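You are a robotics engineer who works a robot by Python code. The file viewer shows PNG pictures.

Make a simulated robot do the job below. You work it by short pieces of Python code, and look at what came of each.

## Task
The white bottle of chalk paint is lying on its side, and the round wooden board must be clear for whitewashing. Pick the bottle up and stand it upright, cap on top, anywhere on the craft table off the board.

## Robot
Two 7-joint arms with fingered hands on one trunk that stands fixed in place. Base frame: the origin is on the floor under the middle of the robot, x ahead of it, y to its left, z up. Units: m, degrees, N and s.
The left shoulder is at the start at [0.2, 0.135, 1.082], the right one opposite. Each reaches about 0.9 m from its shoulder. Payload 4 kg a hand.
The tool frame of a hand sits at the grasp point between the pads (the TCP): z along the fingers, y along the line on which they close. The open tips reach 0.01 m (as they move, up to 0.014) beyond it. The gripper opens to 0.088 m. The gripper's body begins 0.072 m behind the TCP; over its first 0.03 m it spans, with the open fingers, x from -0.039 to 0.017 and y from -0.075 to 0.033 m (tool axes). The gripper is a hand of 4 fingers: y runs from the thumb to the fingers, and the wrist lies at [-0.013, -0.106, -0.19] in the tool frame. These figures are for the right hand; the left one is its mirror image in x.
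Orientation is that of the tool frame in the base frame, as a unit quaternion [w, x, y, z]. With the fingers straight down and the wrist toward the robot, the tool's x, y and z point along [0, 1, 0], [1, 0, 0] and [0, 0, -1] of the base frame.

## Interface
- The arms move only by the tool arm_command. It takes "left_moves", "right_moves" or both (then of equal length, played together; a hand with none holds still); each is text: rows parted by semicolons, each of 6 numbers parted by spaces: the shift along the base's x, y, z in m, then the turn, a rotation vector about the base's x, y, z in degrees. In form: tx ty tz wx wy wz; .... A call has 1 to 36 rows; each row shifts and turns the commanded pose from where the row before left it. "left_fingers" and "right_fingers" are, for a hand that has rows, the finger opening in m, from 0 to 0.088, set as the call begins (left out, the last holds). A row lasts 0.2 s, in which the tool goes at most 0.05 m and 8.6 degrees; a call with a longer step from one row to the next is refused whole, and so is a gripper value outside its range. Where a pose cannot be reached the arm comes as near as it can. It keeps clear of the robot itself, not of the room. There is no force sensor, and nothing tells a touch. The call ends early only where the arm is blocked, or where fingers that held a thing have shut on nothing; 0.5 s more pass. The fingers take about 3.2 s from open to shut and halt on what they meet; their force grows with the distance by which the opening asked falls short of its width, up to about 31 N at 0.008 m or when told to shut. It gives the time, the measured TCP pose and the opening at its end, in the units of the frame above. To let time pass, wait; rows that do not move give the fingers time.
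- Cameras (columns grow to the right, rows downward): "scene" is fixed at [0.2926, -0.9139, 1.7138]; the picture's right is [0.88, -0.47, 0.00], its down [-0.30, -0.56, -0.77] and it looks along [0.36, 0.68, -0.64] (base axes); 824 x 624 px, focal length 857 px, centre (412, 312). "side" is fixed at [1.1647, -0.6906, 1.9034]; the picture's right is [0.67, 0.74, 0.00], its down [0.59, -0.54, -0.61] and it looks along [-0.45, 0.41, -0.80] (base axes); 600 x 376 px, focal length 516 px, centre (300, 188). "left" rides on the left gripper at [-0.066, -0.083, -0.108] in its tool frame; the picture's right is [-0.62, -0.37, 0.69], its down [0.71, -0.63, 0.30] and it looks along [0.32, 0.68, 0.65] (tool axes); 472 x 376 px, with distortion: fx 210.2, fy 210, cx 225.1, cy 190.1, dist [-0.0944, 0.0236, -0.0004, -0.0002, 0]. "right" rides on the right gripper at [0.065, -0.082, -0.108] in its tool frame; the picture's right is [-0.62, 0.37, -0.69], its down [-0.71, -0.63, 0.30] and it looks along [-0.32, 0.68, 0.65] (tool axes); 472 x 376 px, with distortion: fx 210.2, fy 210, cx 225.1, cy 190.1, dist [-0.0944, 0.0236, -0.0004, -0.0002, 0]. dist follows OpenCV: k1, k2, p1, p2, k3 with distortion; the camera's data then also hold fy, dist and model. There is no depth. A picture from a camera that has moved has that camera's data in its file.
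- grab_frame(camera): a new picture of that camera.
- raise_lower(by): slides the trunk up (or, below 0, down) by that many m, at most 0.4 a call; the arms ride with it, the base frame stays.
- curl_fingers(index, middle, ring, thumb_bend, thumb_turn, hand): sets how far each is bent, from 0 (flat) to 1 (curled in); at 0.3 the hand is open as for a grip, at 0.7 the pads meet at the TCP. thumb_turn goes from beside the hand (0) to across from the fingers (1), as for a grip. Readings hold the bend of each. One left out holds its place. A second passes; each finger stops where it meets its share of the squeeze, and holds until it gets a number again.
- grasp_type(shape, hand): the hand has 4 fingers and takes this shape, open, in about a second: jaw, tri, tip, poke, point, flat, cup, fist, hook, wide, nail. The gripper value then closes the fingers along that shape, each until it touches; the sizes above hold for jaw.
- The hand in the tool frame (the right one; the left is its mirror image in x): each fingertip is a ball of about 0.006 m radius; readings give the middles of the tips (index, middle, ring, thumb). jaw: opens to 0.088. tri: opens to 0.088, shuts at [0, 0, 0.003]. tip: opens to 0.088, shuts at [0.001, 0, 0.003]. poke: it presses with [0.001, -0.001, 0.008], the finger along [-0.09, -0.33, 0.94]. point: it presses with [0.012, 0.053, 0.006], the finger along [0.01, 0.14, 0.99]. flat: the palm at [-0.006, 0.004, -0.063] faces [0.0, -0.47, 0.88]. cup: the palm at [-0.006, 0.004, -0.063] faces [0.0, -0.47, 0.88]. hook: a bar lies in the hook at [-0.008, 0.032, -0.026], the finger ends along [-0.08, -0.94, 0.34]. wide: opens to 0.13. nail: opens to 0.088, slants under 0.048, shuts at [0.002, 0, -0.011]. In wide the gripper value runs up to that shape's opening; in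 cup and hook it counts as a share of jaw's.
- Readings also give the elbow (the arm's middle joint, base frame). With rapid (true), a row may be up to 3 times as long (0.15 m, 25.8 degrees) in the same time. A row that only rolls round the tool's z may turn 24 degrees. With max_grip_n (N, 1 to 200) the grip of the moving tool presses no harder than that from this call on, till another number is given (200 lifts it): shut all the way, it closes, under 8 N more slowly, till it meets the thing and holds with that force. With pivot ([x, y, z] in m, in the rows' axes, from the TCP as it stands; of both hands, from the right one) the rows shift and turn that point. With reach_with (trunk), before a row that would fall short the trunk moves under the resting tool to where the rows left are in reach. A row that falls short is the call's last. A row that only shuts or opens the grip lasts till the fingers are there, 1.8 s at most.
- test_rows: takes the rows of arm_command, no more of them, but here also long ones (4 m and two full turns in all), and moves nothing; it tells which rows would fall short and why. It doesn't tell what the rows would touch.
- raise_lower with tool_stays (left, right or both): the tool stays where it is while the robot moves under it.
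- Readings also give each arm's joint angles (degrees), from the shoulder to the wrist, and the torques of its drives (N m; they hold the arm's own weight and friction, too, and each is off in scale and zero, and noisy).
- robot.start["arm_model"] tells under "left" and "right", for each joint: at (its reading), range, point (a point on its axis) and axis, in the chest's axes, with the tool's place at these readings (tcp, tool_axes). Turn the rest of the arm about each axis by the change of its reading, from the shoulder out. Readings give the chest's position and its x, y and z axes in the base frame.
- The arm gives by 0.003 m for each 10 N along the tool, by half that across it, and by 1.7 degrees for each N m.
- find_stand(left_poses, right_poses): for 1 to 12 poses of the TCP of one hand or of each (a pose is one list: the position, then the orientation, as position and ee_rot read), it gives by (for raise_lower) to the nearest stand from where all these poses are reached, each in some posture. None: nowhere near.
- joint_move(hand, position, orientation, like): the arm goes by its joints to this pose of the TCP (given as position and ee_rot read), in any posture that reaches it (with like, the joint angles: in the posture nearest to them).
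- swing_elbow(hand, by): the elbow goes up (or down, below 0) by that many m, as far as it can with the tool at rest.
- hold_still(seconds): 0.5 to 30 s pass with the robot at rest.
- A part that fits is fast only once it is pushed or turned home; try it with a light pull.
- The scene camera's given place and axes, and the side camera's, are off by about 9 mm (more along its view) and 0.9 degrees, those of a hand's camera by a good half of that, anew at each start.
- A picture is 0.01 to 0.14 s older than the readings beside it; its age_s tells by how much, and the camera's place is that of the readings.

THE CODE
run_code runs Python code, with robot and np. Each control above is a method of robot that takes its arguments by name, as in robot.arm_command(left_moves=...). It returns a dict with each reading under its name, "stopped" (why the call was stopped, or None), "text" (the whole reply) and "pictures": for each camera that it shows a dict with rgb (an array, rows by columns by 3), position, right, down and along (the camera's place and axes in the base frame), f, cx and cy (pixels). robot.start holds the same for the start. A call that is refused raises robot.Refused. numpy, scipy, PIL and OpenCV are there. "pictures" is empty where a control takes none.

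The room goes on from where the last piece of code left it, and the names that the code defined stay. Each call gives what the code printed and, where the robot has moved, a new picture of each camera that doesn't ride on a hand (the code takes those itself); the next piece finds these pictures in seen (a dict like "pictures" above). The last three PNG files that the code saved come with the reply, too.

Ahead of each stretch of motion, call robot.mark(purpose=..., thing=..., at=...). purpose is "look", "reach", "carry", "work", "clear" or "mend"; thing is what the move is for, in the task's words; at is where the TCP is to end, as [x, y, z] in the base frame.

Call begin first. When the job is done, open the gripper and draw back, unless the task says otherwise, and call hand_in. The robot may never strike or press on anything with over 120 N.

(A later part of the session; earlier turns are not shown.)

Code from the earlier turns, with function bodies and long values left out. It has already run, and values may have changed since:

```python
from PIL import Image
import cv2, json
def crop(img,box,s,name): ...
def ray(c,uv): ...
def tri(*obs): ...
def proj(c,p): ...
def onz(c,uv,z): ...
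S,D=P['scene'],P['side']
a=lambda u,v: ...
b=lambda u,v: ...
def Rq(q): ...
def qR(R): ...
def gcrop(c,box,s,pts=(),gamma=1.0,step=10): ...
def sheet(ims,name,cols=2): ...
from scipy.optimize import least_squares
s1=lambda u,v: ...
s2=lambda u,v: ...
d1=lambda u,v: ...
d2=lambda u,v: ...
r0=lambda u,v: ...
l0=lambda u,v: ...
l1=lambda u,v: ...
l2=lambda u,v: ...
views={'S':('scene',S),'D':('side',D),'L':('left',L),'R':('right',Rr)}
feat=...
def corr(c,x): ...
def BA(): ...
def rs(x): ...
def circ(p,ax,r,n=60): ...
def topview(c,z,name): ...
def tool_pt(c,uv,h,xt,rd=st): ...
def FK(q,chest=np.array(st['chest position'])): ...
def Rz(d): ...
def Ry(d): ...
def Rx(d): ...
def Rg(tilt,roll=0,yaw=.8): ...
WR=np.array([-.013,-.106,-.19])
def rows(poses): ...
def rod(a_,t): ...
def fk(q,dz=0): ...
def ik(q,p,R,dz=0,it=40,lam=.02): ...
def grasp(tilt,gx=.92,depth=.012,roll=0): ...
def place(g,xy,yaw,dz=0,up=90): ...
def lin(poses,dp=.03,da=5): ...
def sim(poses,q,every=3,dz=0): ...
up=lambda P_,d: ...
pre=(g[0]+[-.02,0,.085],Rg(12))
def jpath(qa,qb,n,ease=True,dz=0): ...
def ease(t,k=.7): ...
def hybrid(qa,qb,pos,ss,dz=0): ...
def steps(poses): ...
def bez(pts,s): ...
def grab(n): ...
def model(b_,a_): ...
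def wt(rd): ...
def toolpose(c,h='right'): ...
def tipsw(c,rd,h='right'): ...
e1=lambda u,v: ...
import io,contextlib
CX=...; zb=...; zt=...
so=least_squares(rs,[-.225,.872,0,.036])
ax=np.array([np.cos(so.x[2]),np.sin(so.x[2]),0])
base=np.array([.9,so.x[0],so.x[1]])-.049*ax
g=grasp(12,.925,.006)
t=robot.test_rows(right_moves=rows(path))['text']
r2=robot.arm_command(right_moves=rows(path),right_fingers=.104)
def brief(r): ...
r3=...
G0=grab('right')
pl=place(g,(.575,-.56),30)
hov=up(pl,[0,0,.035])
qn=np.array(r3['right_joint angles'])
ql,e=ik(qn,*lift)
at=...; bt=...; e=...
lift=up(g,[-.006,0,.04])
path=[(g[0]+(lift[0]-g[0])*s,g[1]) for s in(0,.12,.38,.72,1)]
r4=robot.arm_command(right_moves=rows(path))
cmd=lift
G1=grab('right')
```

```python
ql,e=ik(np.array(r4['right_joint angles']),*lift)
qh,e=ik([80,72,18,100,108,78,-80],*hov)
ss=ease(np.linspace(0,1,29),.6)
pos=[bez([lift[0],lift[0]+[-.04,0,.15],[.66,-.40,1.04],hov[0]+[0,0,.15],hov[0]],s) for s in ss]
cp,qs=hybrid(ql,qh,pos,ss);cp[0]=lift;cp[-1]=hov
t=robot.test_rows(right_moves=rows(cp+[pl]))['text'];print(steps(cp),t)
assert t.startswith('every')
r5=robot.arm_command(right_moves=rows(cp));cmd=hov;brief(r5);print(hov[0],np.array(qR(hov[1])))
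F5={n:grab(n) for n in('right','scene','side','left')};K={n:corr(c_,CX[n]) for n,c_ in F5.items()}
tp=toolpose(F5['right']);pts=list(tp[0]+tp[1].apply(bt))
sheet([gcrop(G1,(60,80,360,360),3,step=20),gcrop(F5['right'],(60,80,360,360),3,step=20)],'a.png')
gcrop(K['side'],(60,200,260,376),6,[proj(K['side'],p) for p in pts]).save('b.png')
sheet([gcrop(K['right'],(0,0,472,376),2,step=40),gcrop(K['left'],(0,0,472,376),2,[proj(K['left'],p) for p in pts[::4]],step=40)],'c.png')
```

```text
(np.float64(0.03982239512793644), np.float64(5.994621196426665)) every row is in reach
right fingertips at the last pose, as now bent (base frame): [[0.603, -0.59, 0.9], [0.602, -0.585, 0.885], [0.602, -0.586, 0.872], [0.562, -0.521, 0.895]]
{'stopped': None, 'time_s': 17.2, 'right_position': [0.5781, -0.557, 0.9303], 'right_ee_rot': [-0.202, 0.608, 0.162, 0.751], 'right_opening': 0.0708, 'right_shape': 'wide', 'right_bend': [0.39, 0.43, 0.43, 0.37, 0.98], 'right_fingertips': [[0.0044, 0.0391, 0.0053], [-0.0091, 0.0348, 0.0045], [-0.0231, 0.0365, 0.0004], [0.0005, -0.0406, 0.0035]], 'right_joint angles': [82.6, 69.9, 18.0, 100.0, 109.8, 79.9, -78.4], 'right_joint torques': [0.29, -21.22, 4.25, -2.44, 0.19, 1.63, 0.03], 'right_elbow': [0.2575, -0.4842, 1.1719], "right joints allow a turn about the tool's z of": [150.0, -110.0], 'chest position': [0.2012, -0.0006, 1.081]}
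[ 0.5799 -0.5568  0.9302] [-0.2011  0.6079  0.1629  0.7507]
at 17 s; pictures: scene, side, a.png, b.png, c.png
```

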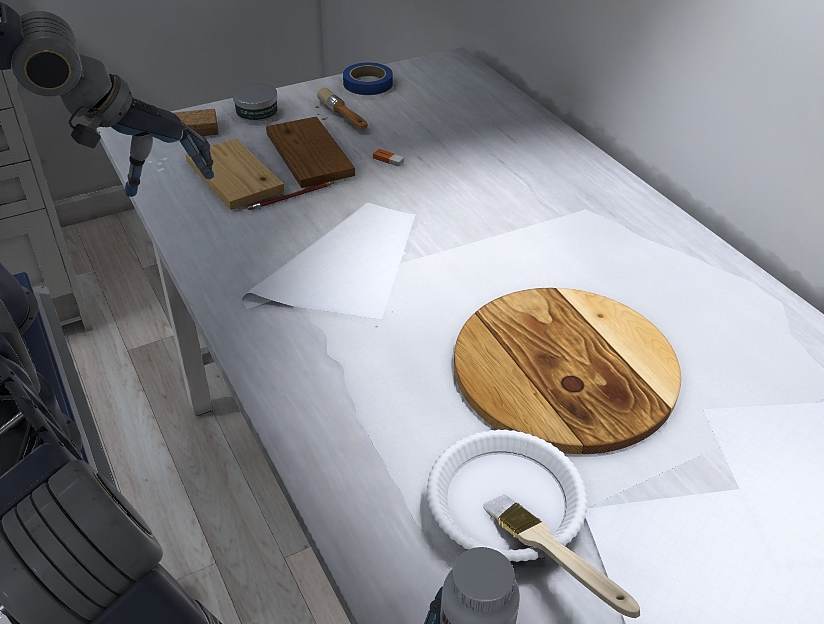

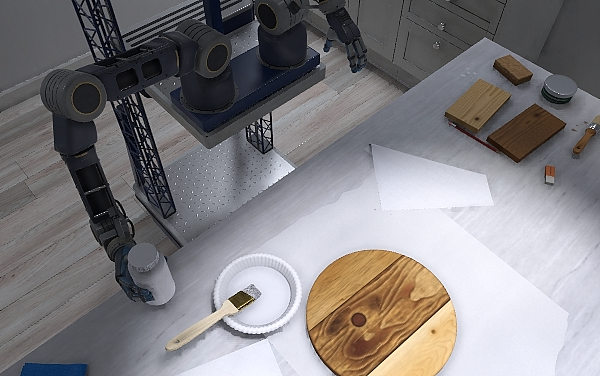

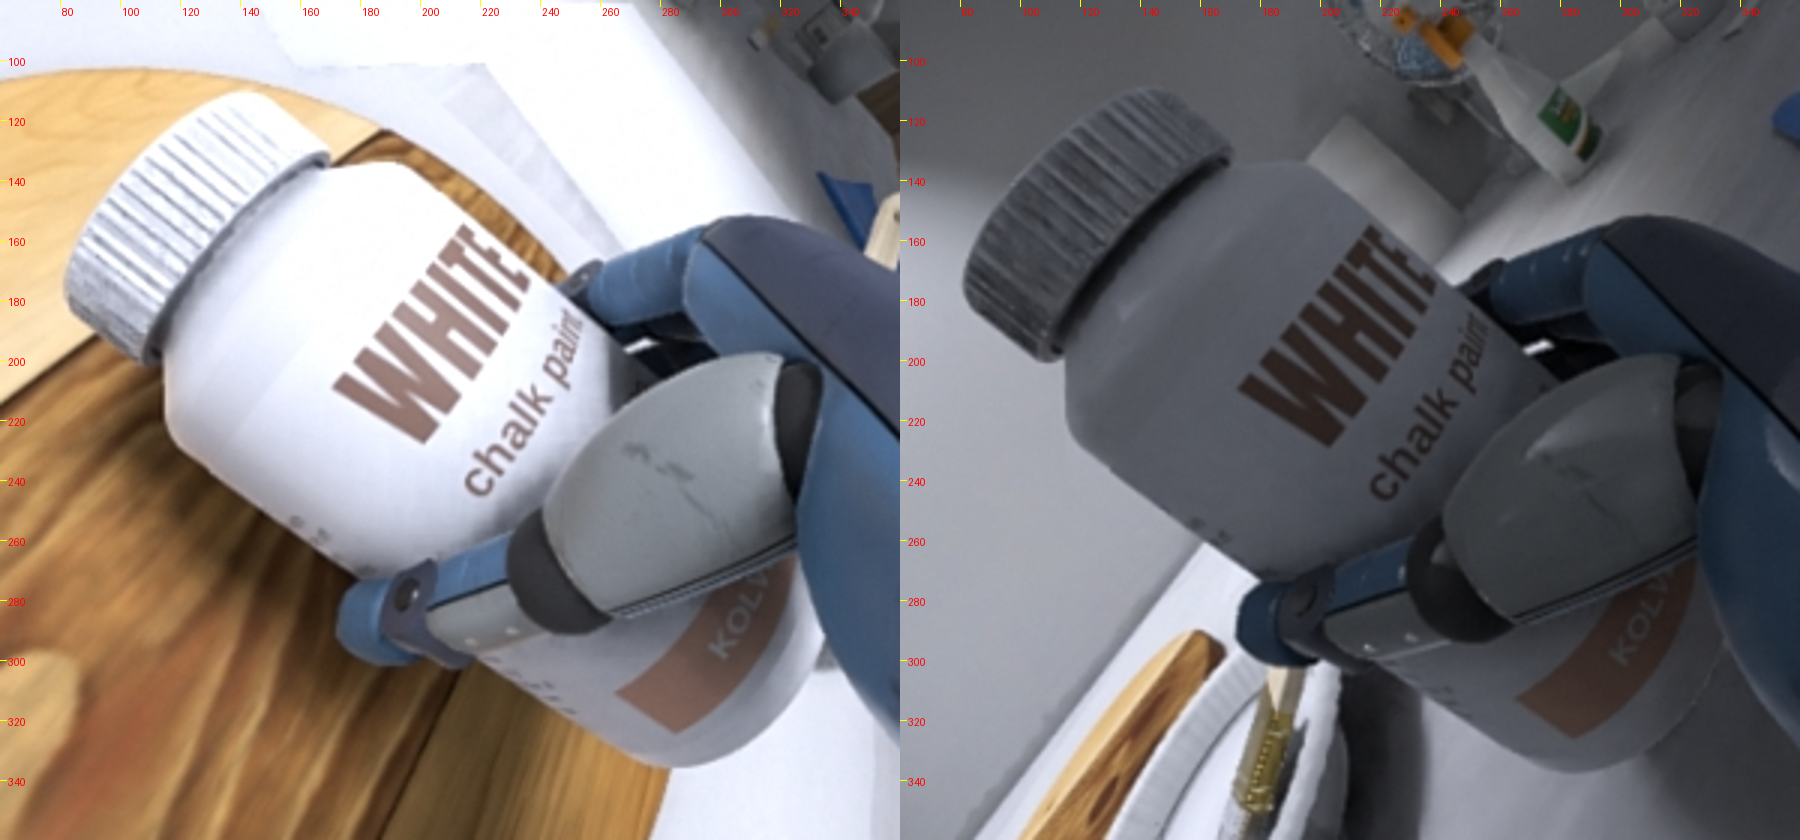

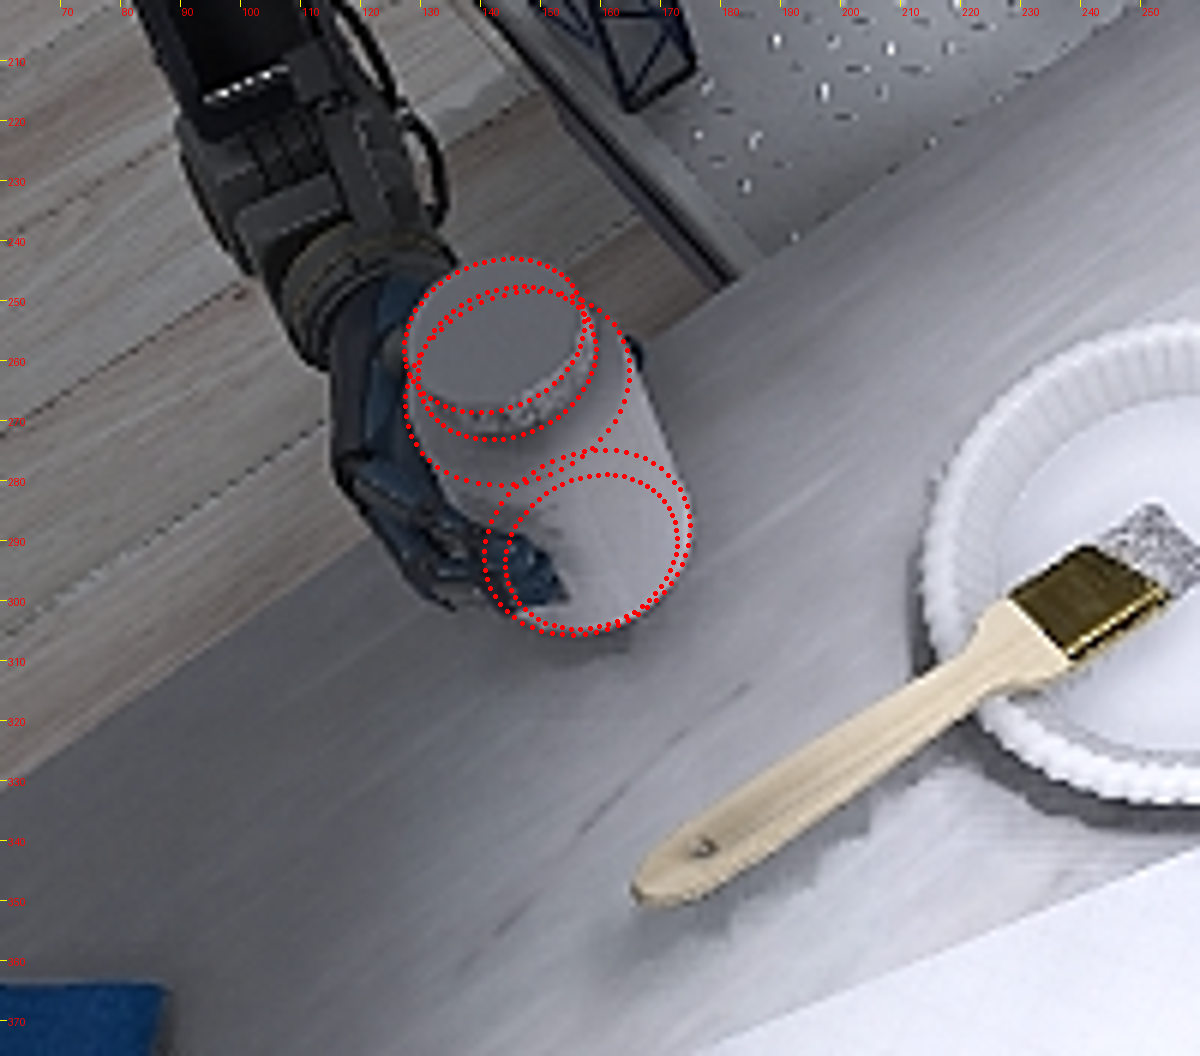

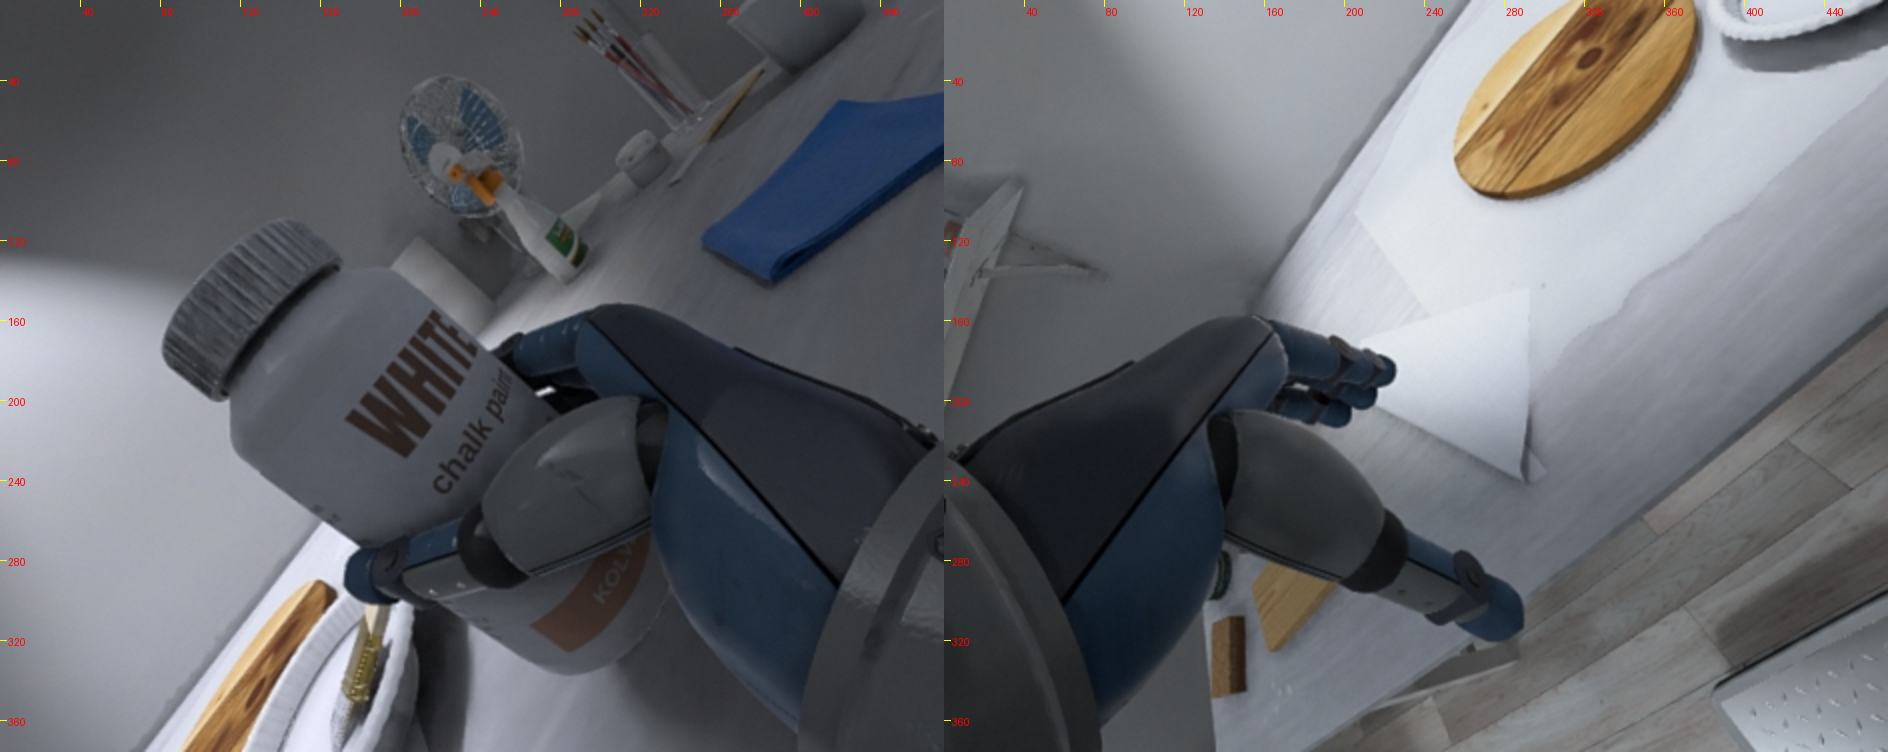

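```python
print(tp[0],min(p[2] for p in pts)-zt,tp[1].apply(at))
robot.mark(purpose='carry',thing='white bottle of chalk paint',at=[float(v) for v in pl[0]])
path=[up(hov,[0,0,-d]) for d in(0,.007,.017,.025,.030,.033,.035)]
r6=robot.arm_command(right_moves=rows(path));cmd=path[-1];brief(r6)
F6={n:grab(n) for n in('right','side')};K={n:corr(c_,CX[n]) for n,c_ in F6.items()}
tp=toolpose(F6['right']);print(tp[0])
sheet([gcrop(F5['right'],(60,80,380,376),3,step=20,gamma=.6),gcrop(F6['right'],(60,80,380,376),3,step=20,gamma=.6)],'a.png')
gcrop(K['side'],(60,200,260,376),6,gamma=.7).save('b.png')
```

```text
[ 0.5795 -0.5554  0.9291] 0.03377010741912678 [0.0017 0.0031 1.    ]
{'stopped': None, 'time_s': 18.7, 'right_position': [0.579, -0.5564, 0.8944], 'right_ee_rot': [-0.201, 0.61, 0.162, 0.749], 'right_opening': 0.0706, 'right_shape': 'wide', 'right_bend': [0.39, 0.43, 0.43, 0.37, 0.99], 'right_fingertips': [[0.0054, 0.038, 0.0046], [-0.0091, 0.0348, 0.0045], [-0.0238, 0.0355, -0.0006], [0.0005, -0.0406, 0.0035]], 'right_joint angles': [81.9, 75.1, 17.1, 96.0, 109.0, 80.7, -79.5], 'right_joint torques': [0.2, -20.69, 3.85, -2.32, -0.01, 1.38, 0.03], 'right_elbow': [0.2594, -0.4871, 1.1374], "right joints allow a turn about the tool's z of": [150.0, -100.0], 'chest position': [0.2012, -0.0006, 1.081]}
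[ 0.5789 -0.5568  0.8939]
at 19 s; pictures: scene, side, a.png, b.png
```

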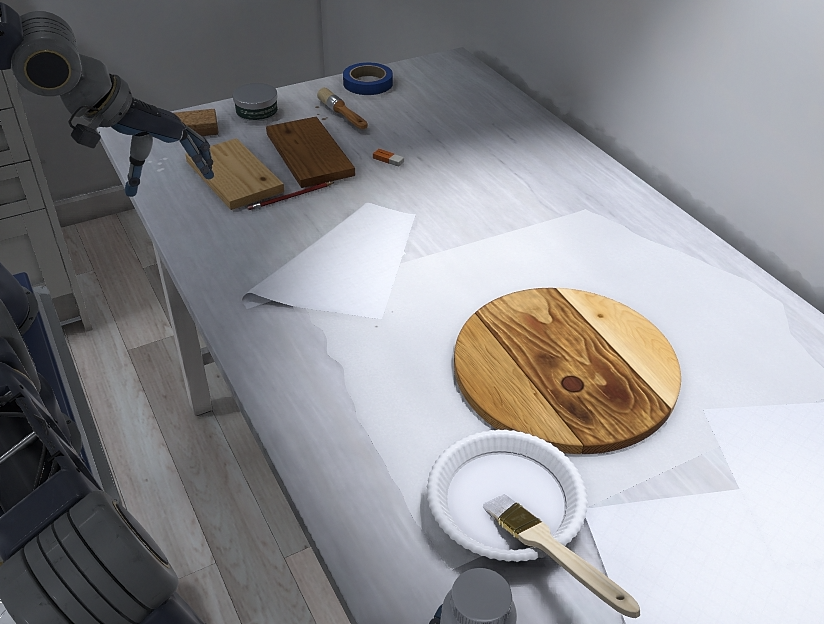

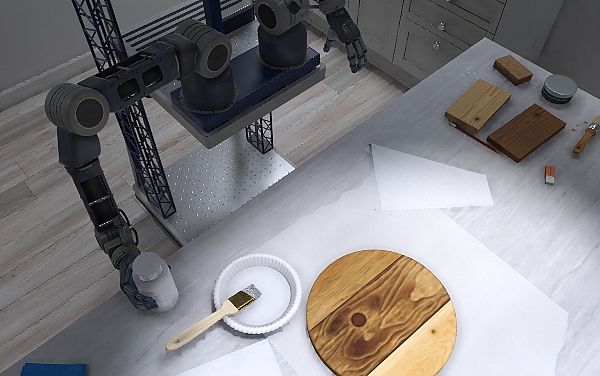

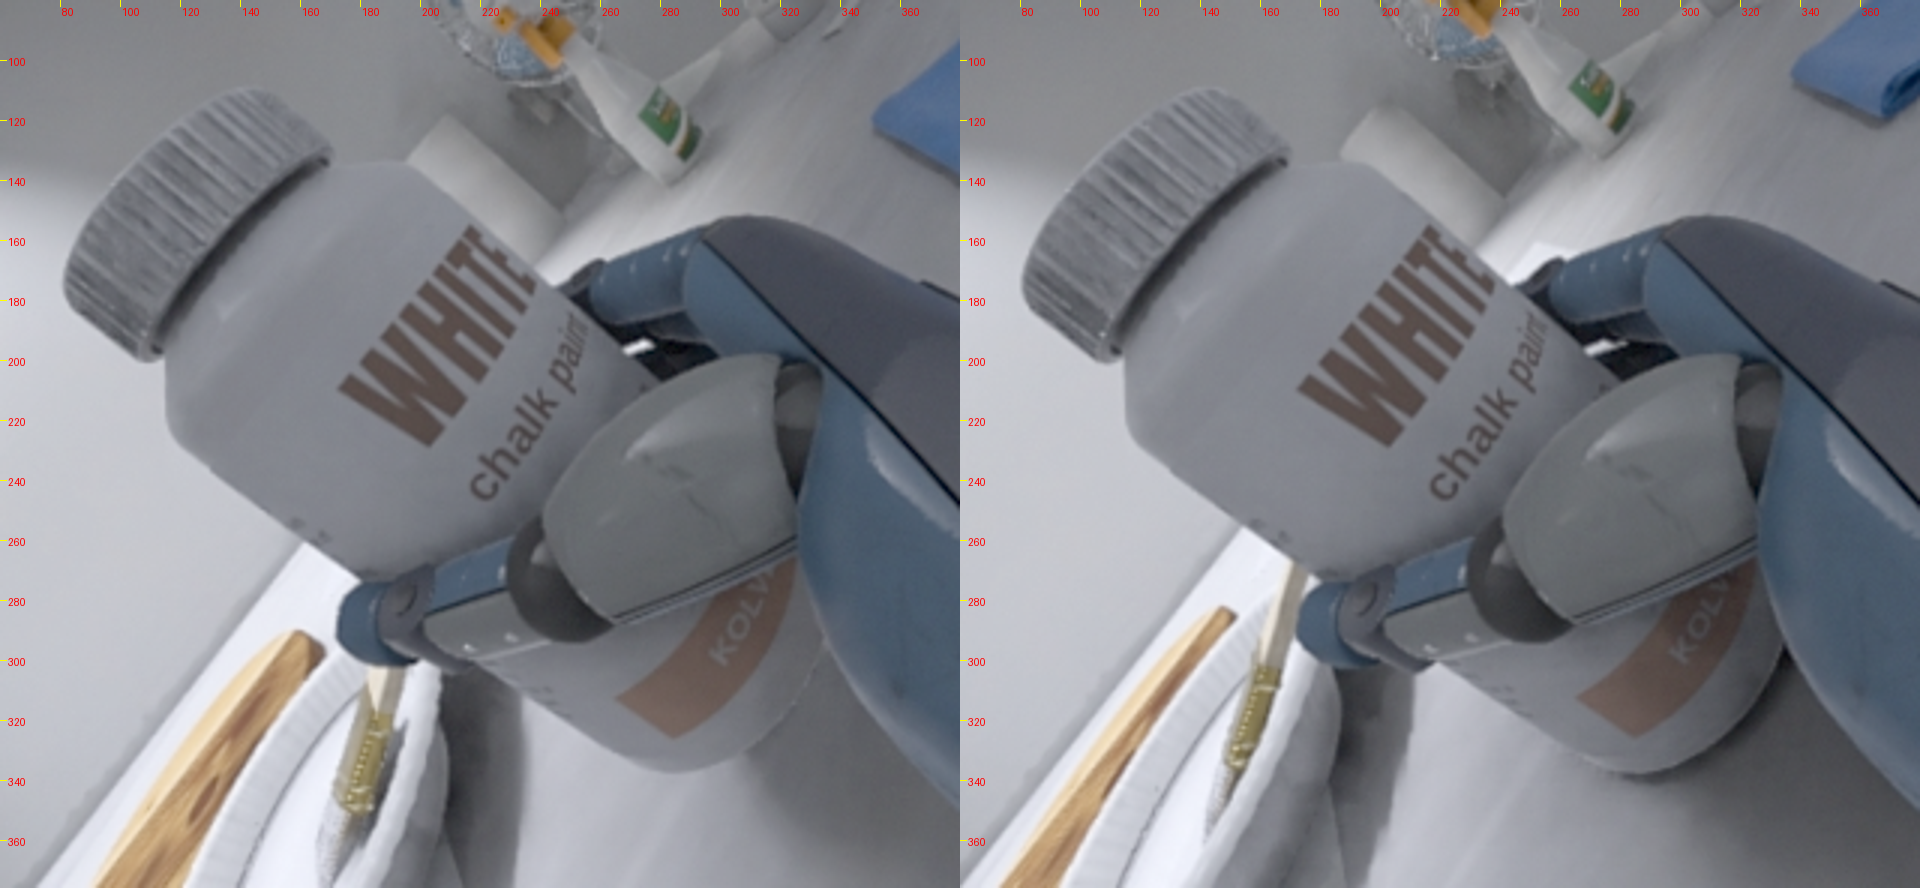

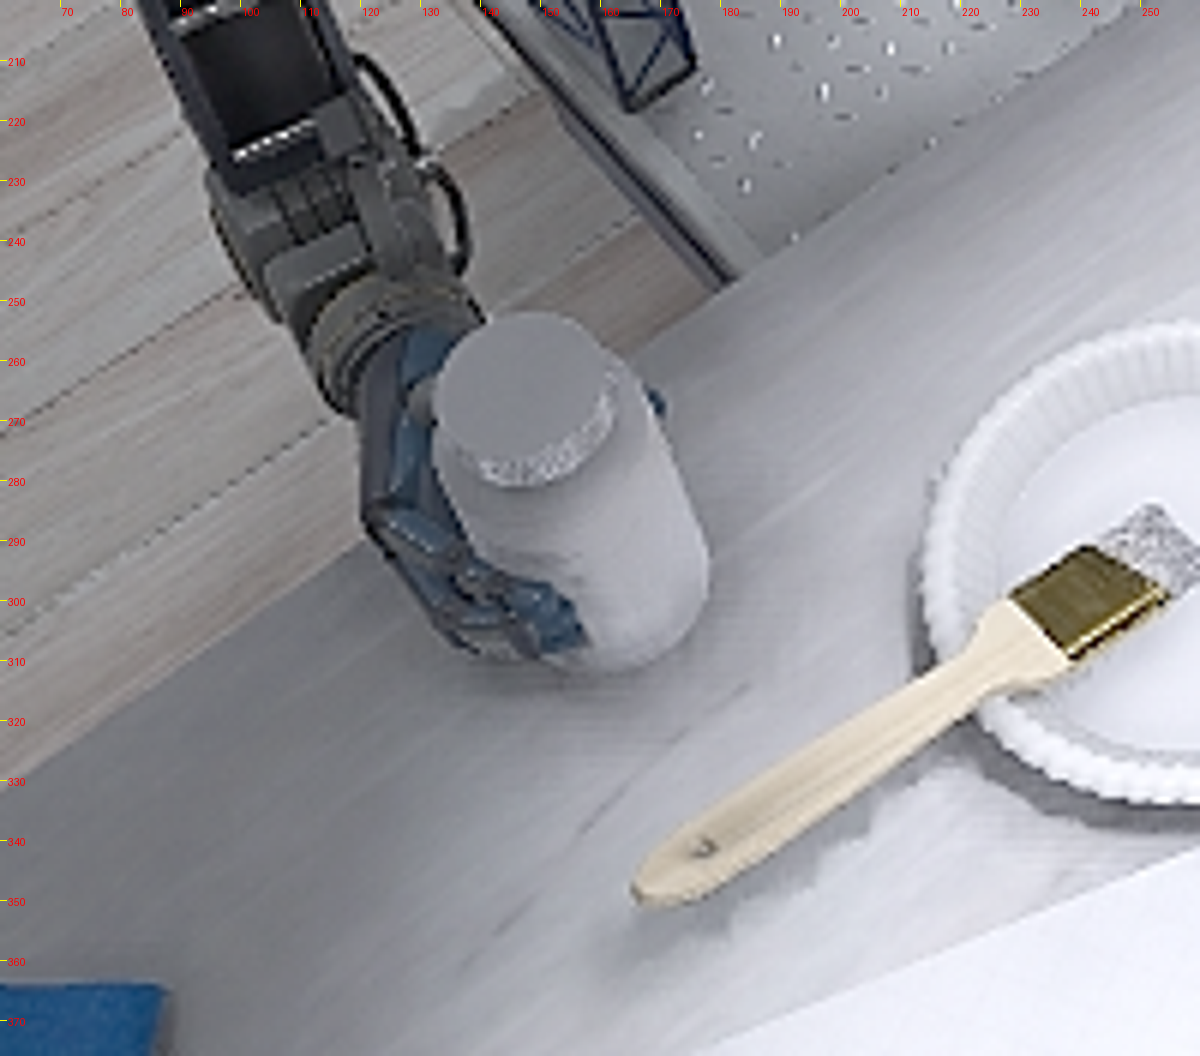

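```python
r7=robot.arm_command(right_moves='0 0 -0.002 0 0 0');cmd=up(cmd,[0,0,-.002]);brief(r7)
F7=grab('right');print(toolpose(F7)[0])
sheet([gcrop(F6['right'],(60,80,380,376),3,step=20,gamma=.6),gcrop(F7,(60,80,380,376),3,step=20,gamma=.6)],'a.png')
```

```text
{'stopped': None, 'time_s': 19.2, 'right_position': [0.5789, -0.5563, 0.8939], 'right_ee_rot': [-0.2, 0.609, 0.164, 0.75], 'right_opening': 0.0706, 'right_shape': 'wide', 'right_bend': [0.39, 0.43, 0.43, 0.37, 0.98], 'right_fingertips': [[0.0054, 0.038, 0.0046], [-0.0091, 0.0348, 0.0045], [-0.0224, 0.0354, 0.0009], [0.0005, -0.0406, 0.0035]], 'right_joint angles': [81.9, 75.3, 17.1, 95.9, 108.9, 80.8, -79.6], 'right_joint torques': [0.51, -18.87, 2.83, -1.6, 0.09, 0.43, -0.04], 'right_elbow': [0.2616, -0.4865, 1.1407], "right joints allow a turn about the tool's z of": [150.0, -100.0], 'chest position': [0.2011, -0.0004, 1.0811]}
[ 0.5783 -0.5568  0.892 ]
at 19 s; pictures: scene, side, a.png
```

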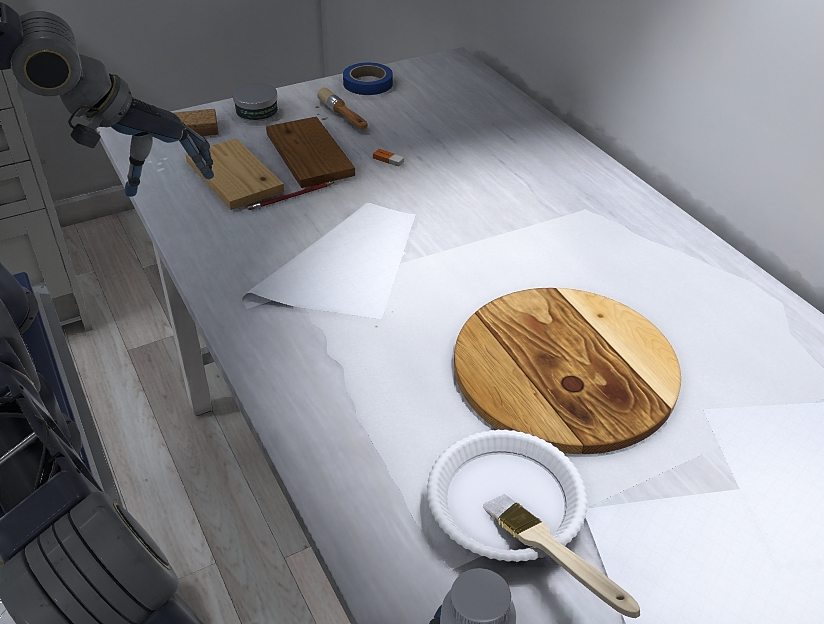

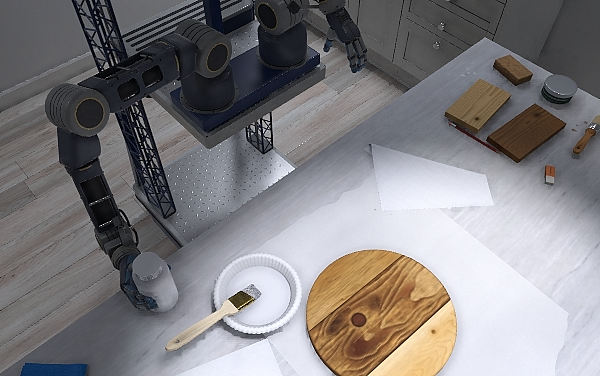

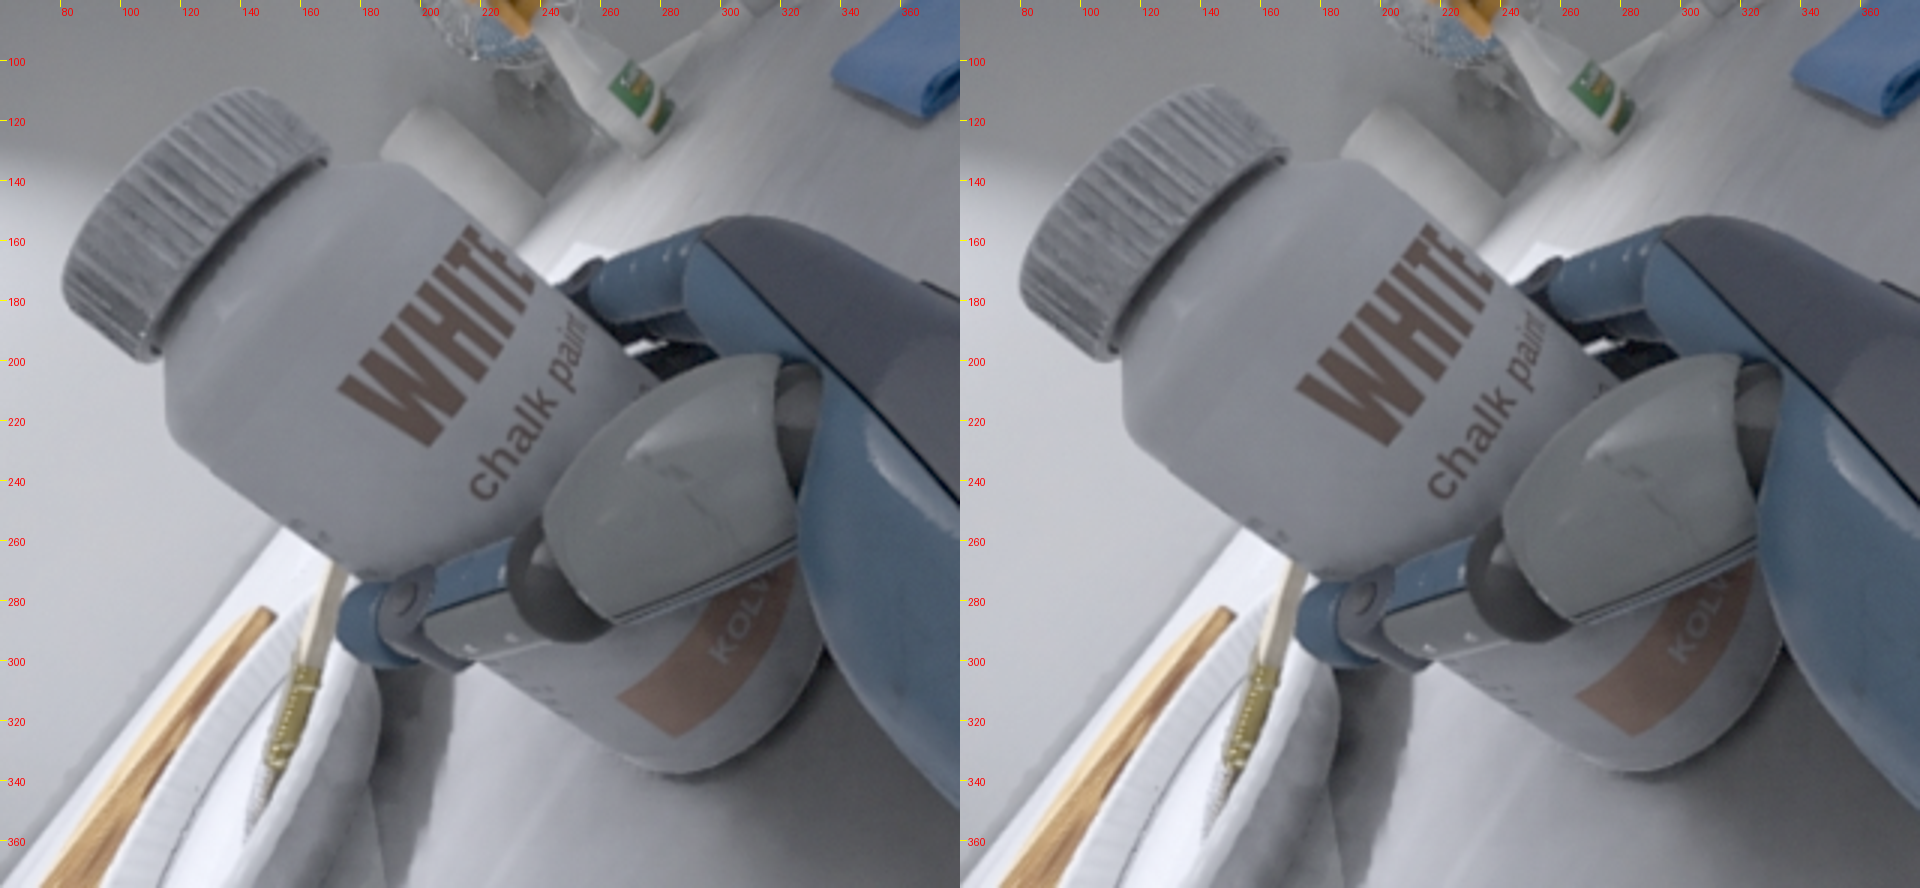

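```python
back=-cmd[1].apply([0,0,1])*[1,1,0];back/=np.linalg.norm(back)
end=cmd[0]+back*.13+[0,0,.09]
path=[(bez([cmd[0],cmd[0]+back*.1+[0,0,.015],end],s),cmd[1]) for s in ease(np.linspace(0,1,10),.6)]
t=robot.test_rows(right_moves=rows(path))['text'];print(t);assert t.startswith('every')
robot.mark(purpose='clear',thing='white bottle of chalk paint',at=[float(v) for v in end])
r8=robot.arm_command(right_moves='0 0 0 0 0 0',right_fingers=.11);brief(r8)
if r8['right_opening']>.098:
    r9=robot.arm_command(right_moves=rows(path));cmd=path[-1];brief(r9)
F9={n:grab(n) for n in('right','side','scene')};K={n:corr(c_,CX[n]) for n,c_ in F9.items()}
pts=model(np.array([.5745,-.5595,zt]),np.array([0,0,1.]))
sheet([gcrop(K['right'],(0,0,472,376),2,step=40,gamma=.6),gcrop(K['side'],(90,220,240,360),6,[proj(K['side'],p) for p in pts[::3]],gamma=.7)],'a.png')
sheet([Image.fromarray(cv2.absdiff(F9['scene']['rgb'],S['rgb'])),Image.fromarray(cv2.absdiff(F9['side']['rgb'],D['rgb']))],'b.png')
```

```text
every row is in reach
right fingertips at the last pose, as now bent (base frame): [[0.489, -0.653, 0.988], [0.489, -0.649, 0.974], [0.489, -0.651, 0.96], [0.449, -0.585, 0.983]]
{'stopped': None, 'time_s': 20.6, 'right_position': [0.579, -0.5573, 0.8919], 'right_ee_rot': [-0.201, 0.61, 0.162, 0.749], 'right_opening': 0.1106, 'right_shape': 'wide', 'right_bend': [0.23, 0.23, 0.21, 0.0, 1.0], 'right_fingertips': [[0.0047, 0.06, -0.0058], [-0.0086, 0.0611, -0.0023], [-0.0241, 0.0608, -0.0071], [0.0, -0.0609, -0.0046]], 'right_joint angles': [81.8, 75.3, 17.0, 95.9, 109.0, 80.7, -79.5], 'right_joint torques': [0.46, -19.52, 3.13, -1.84, -0.02, 0.86, -0.04], 'right_elbow': [0.2616, -0.4865, 1.1407], "right joints allow a turn about the tool's z of": [150.0, -100.0], 'chest position': [0.2011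, -0.0005, 1.081]}
{'stopped': None, 'time_s': 22.8, 'right_position': [0.4655, -0.6228, 0.9823], 'right_ee_rot': [-0.201, 0.61, 0.162, 0.749], 'right_opening': 0.1105, 'right_shape': 'wide', 'right_bend': [0.23, 0.23, 0.21, 0.0, 1.0], 'right_fingertips': [[0.0047, 0.06, -0.0058], [-0.0086, 0.0611, -0.0023], [-0.0241, 0.0608, -0.0071], [0.0, -0.0609, -0.0046]], 'right_joint angles': [92.3, 63.1, 11.8, 96.1, 99.6, 85.2, -63.7], 'right_joint torques': [0.82, -19.5, 2.3, -3.08, 0.1, 0.85, 0.0], 'right_elbow': [0.1926, -0.4735, 1.2143], "right joints allow a turn about the tool's z of": [130.0, -110.0], 'chest position': [0.201, -0.0005, 1.081]}
at 23 s; pictures: scene, side, a.png, b.png
```

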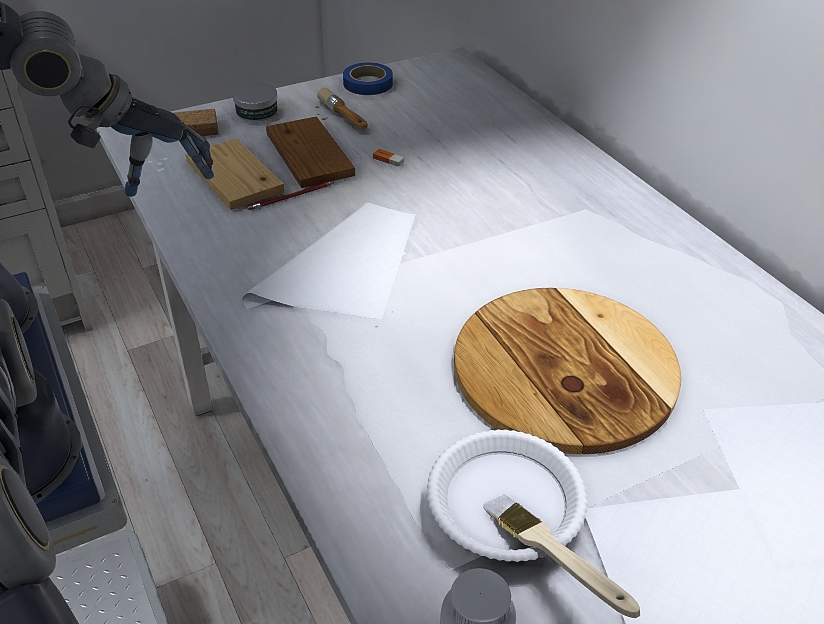

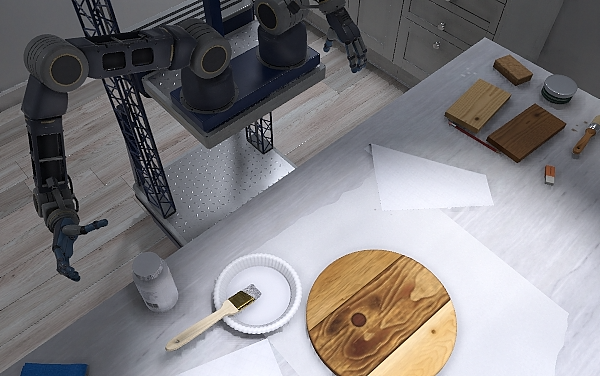

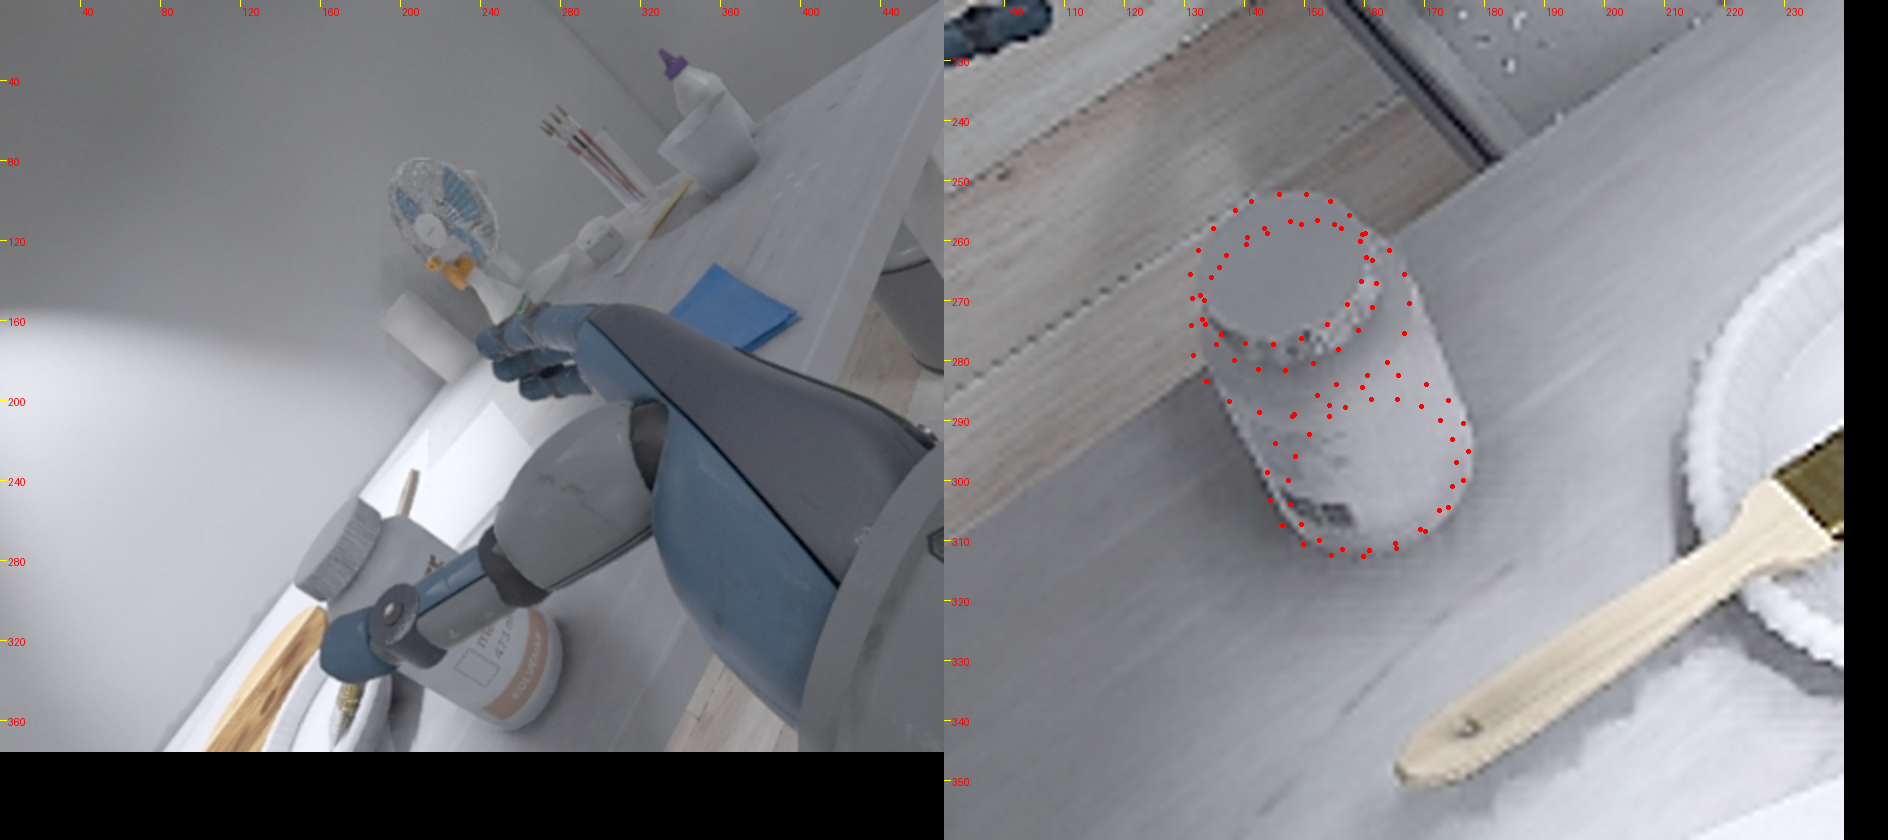

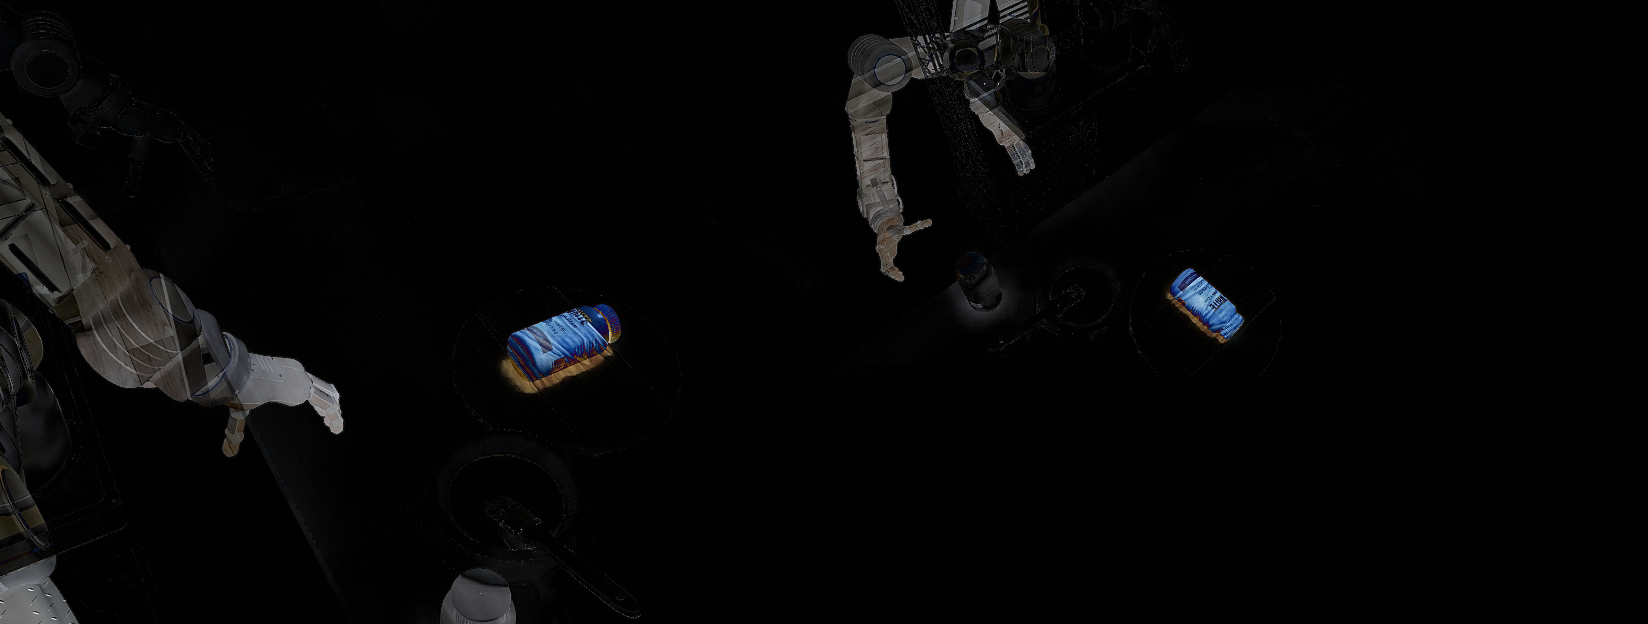

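Request:
hand_in()

```text
Handed in.
```

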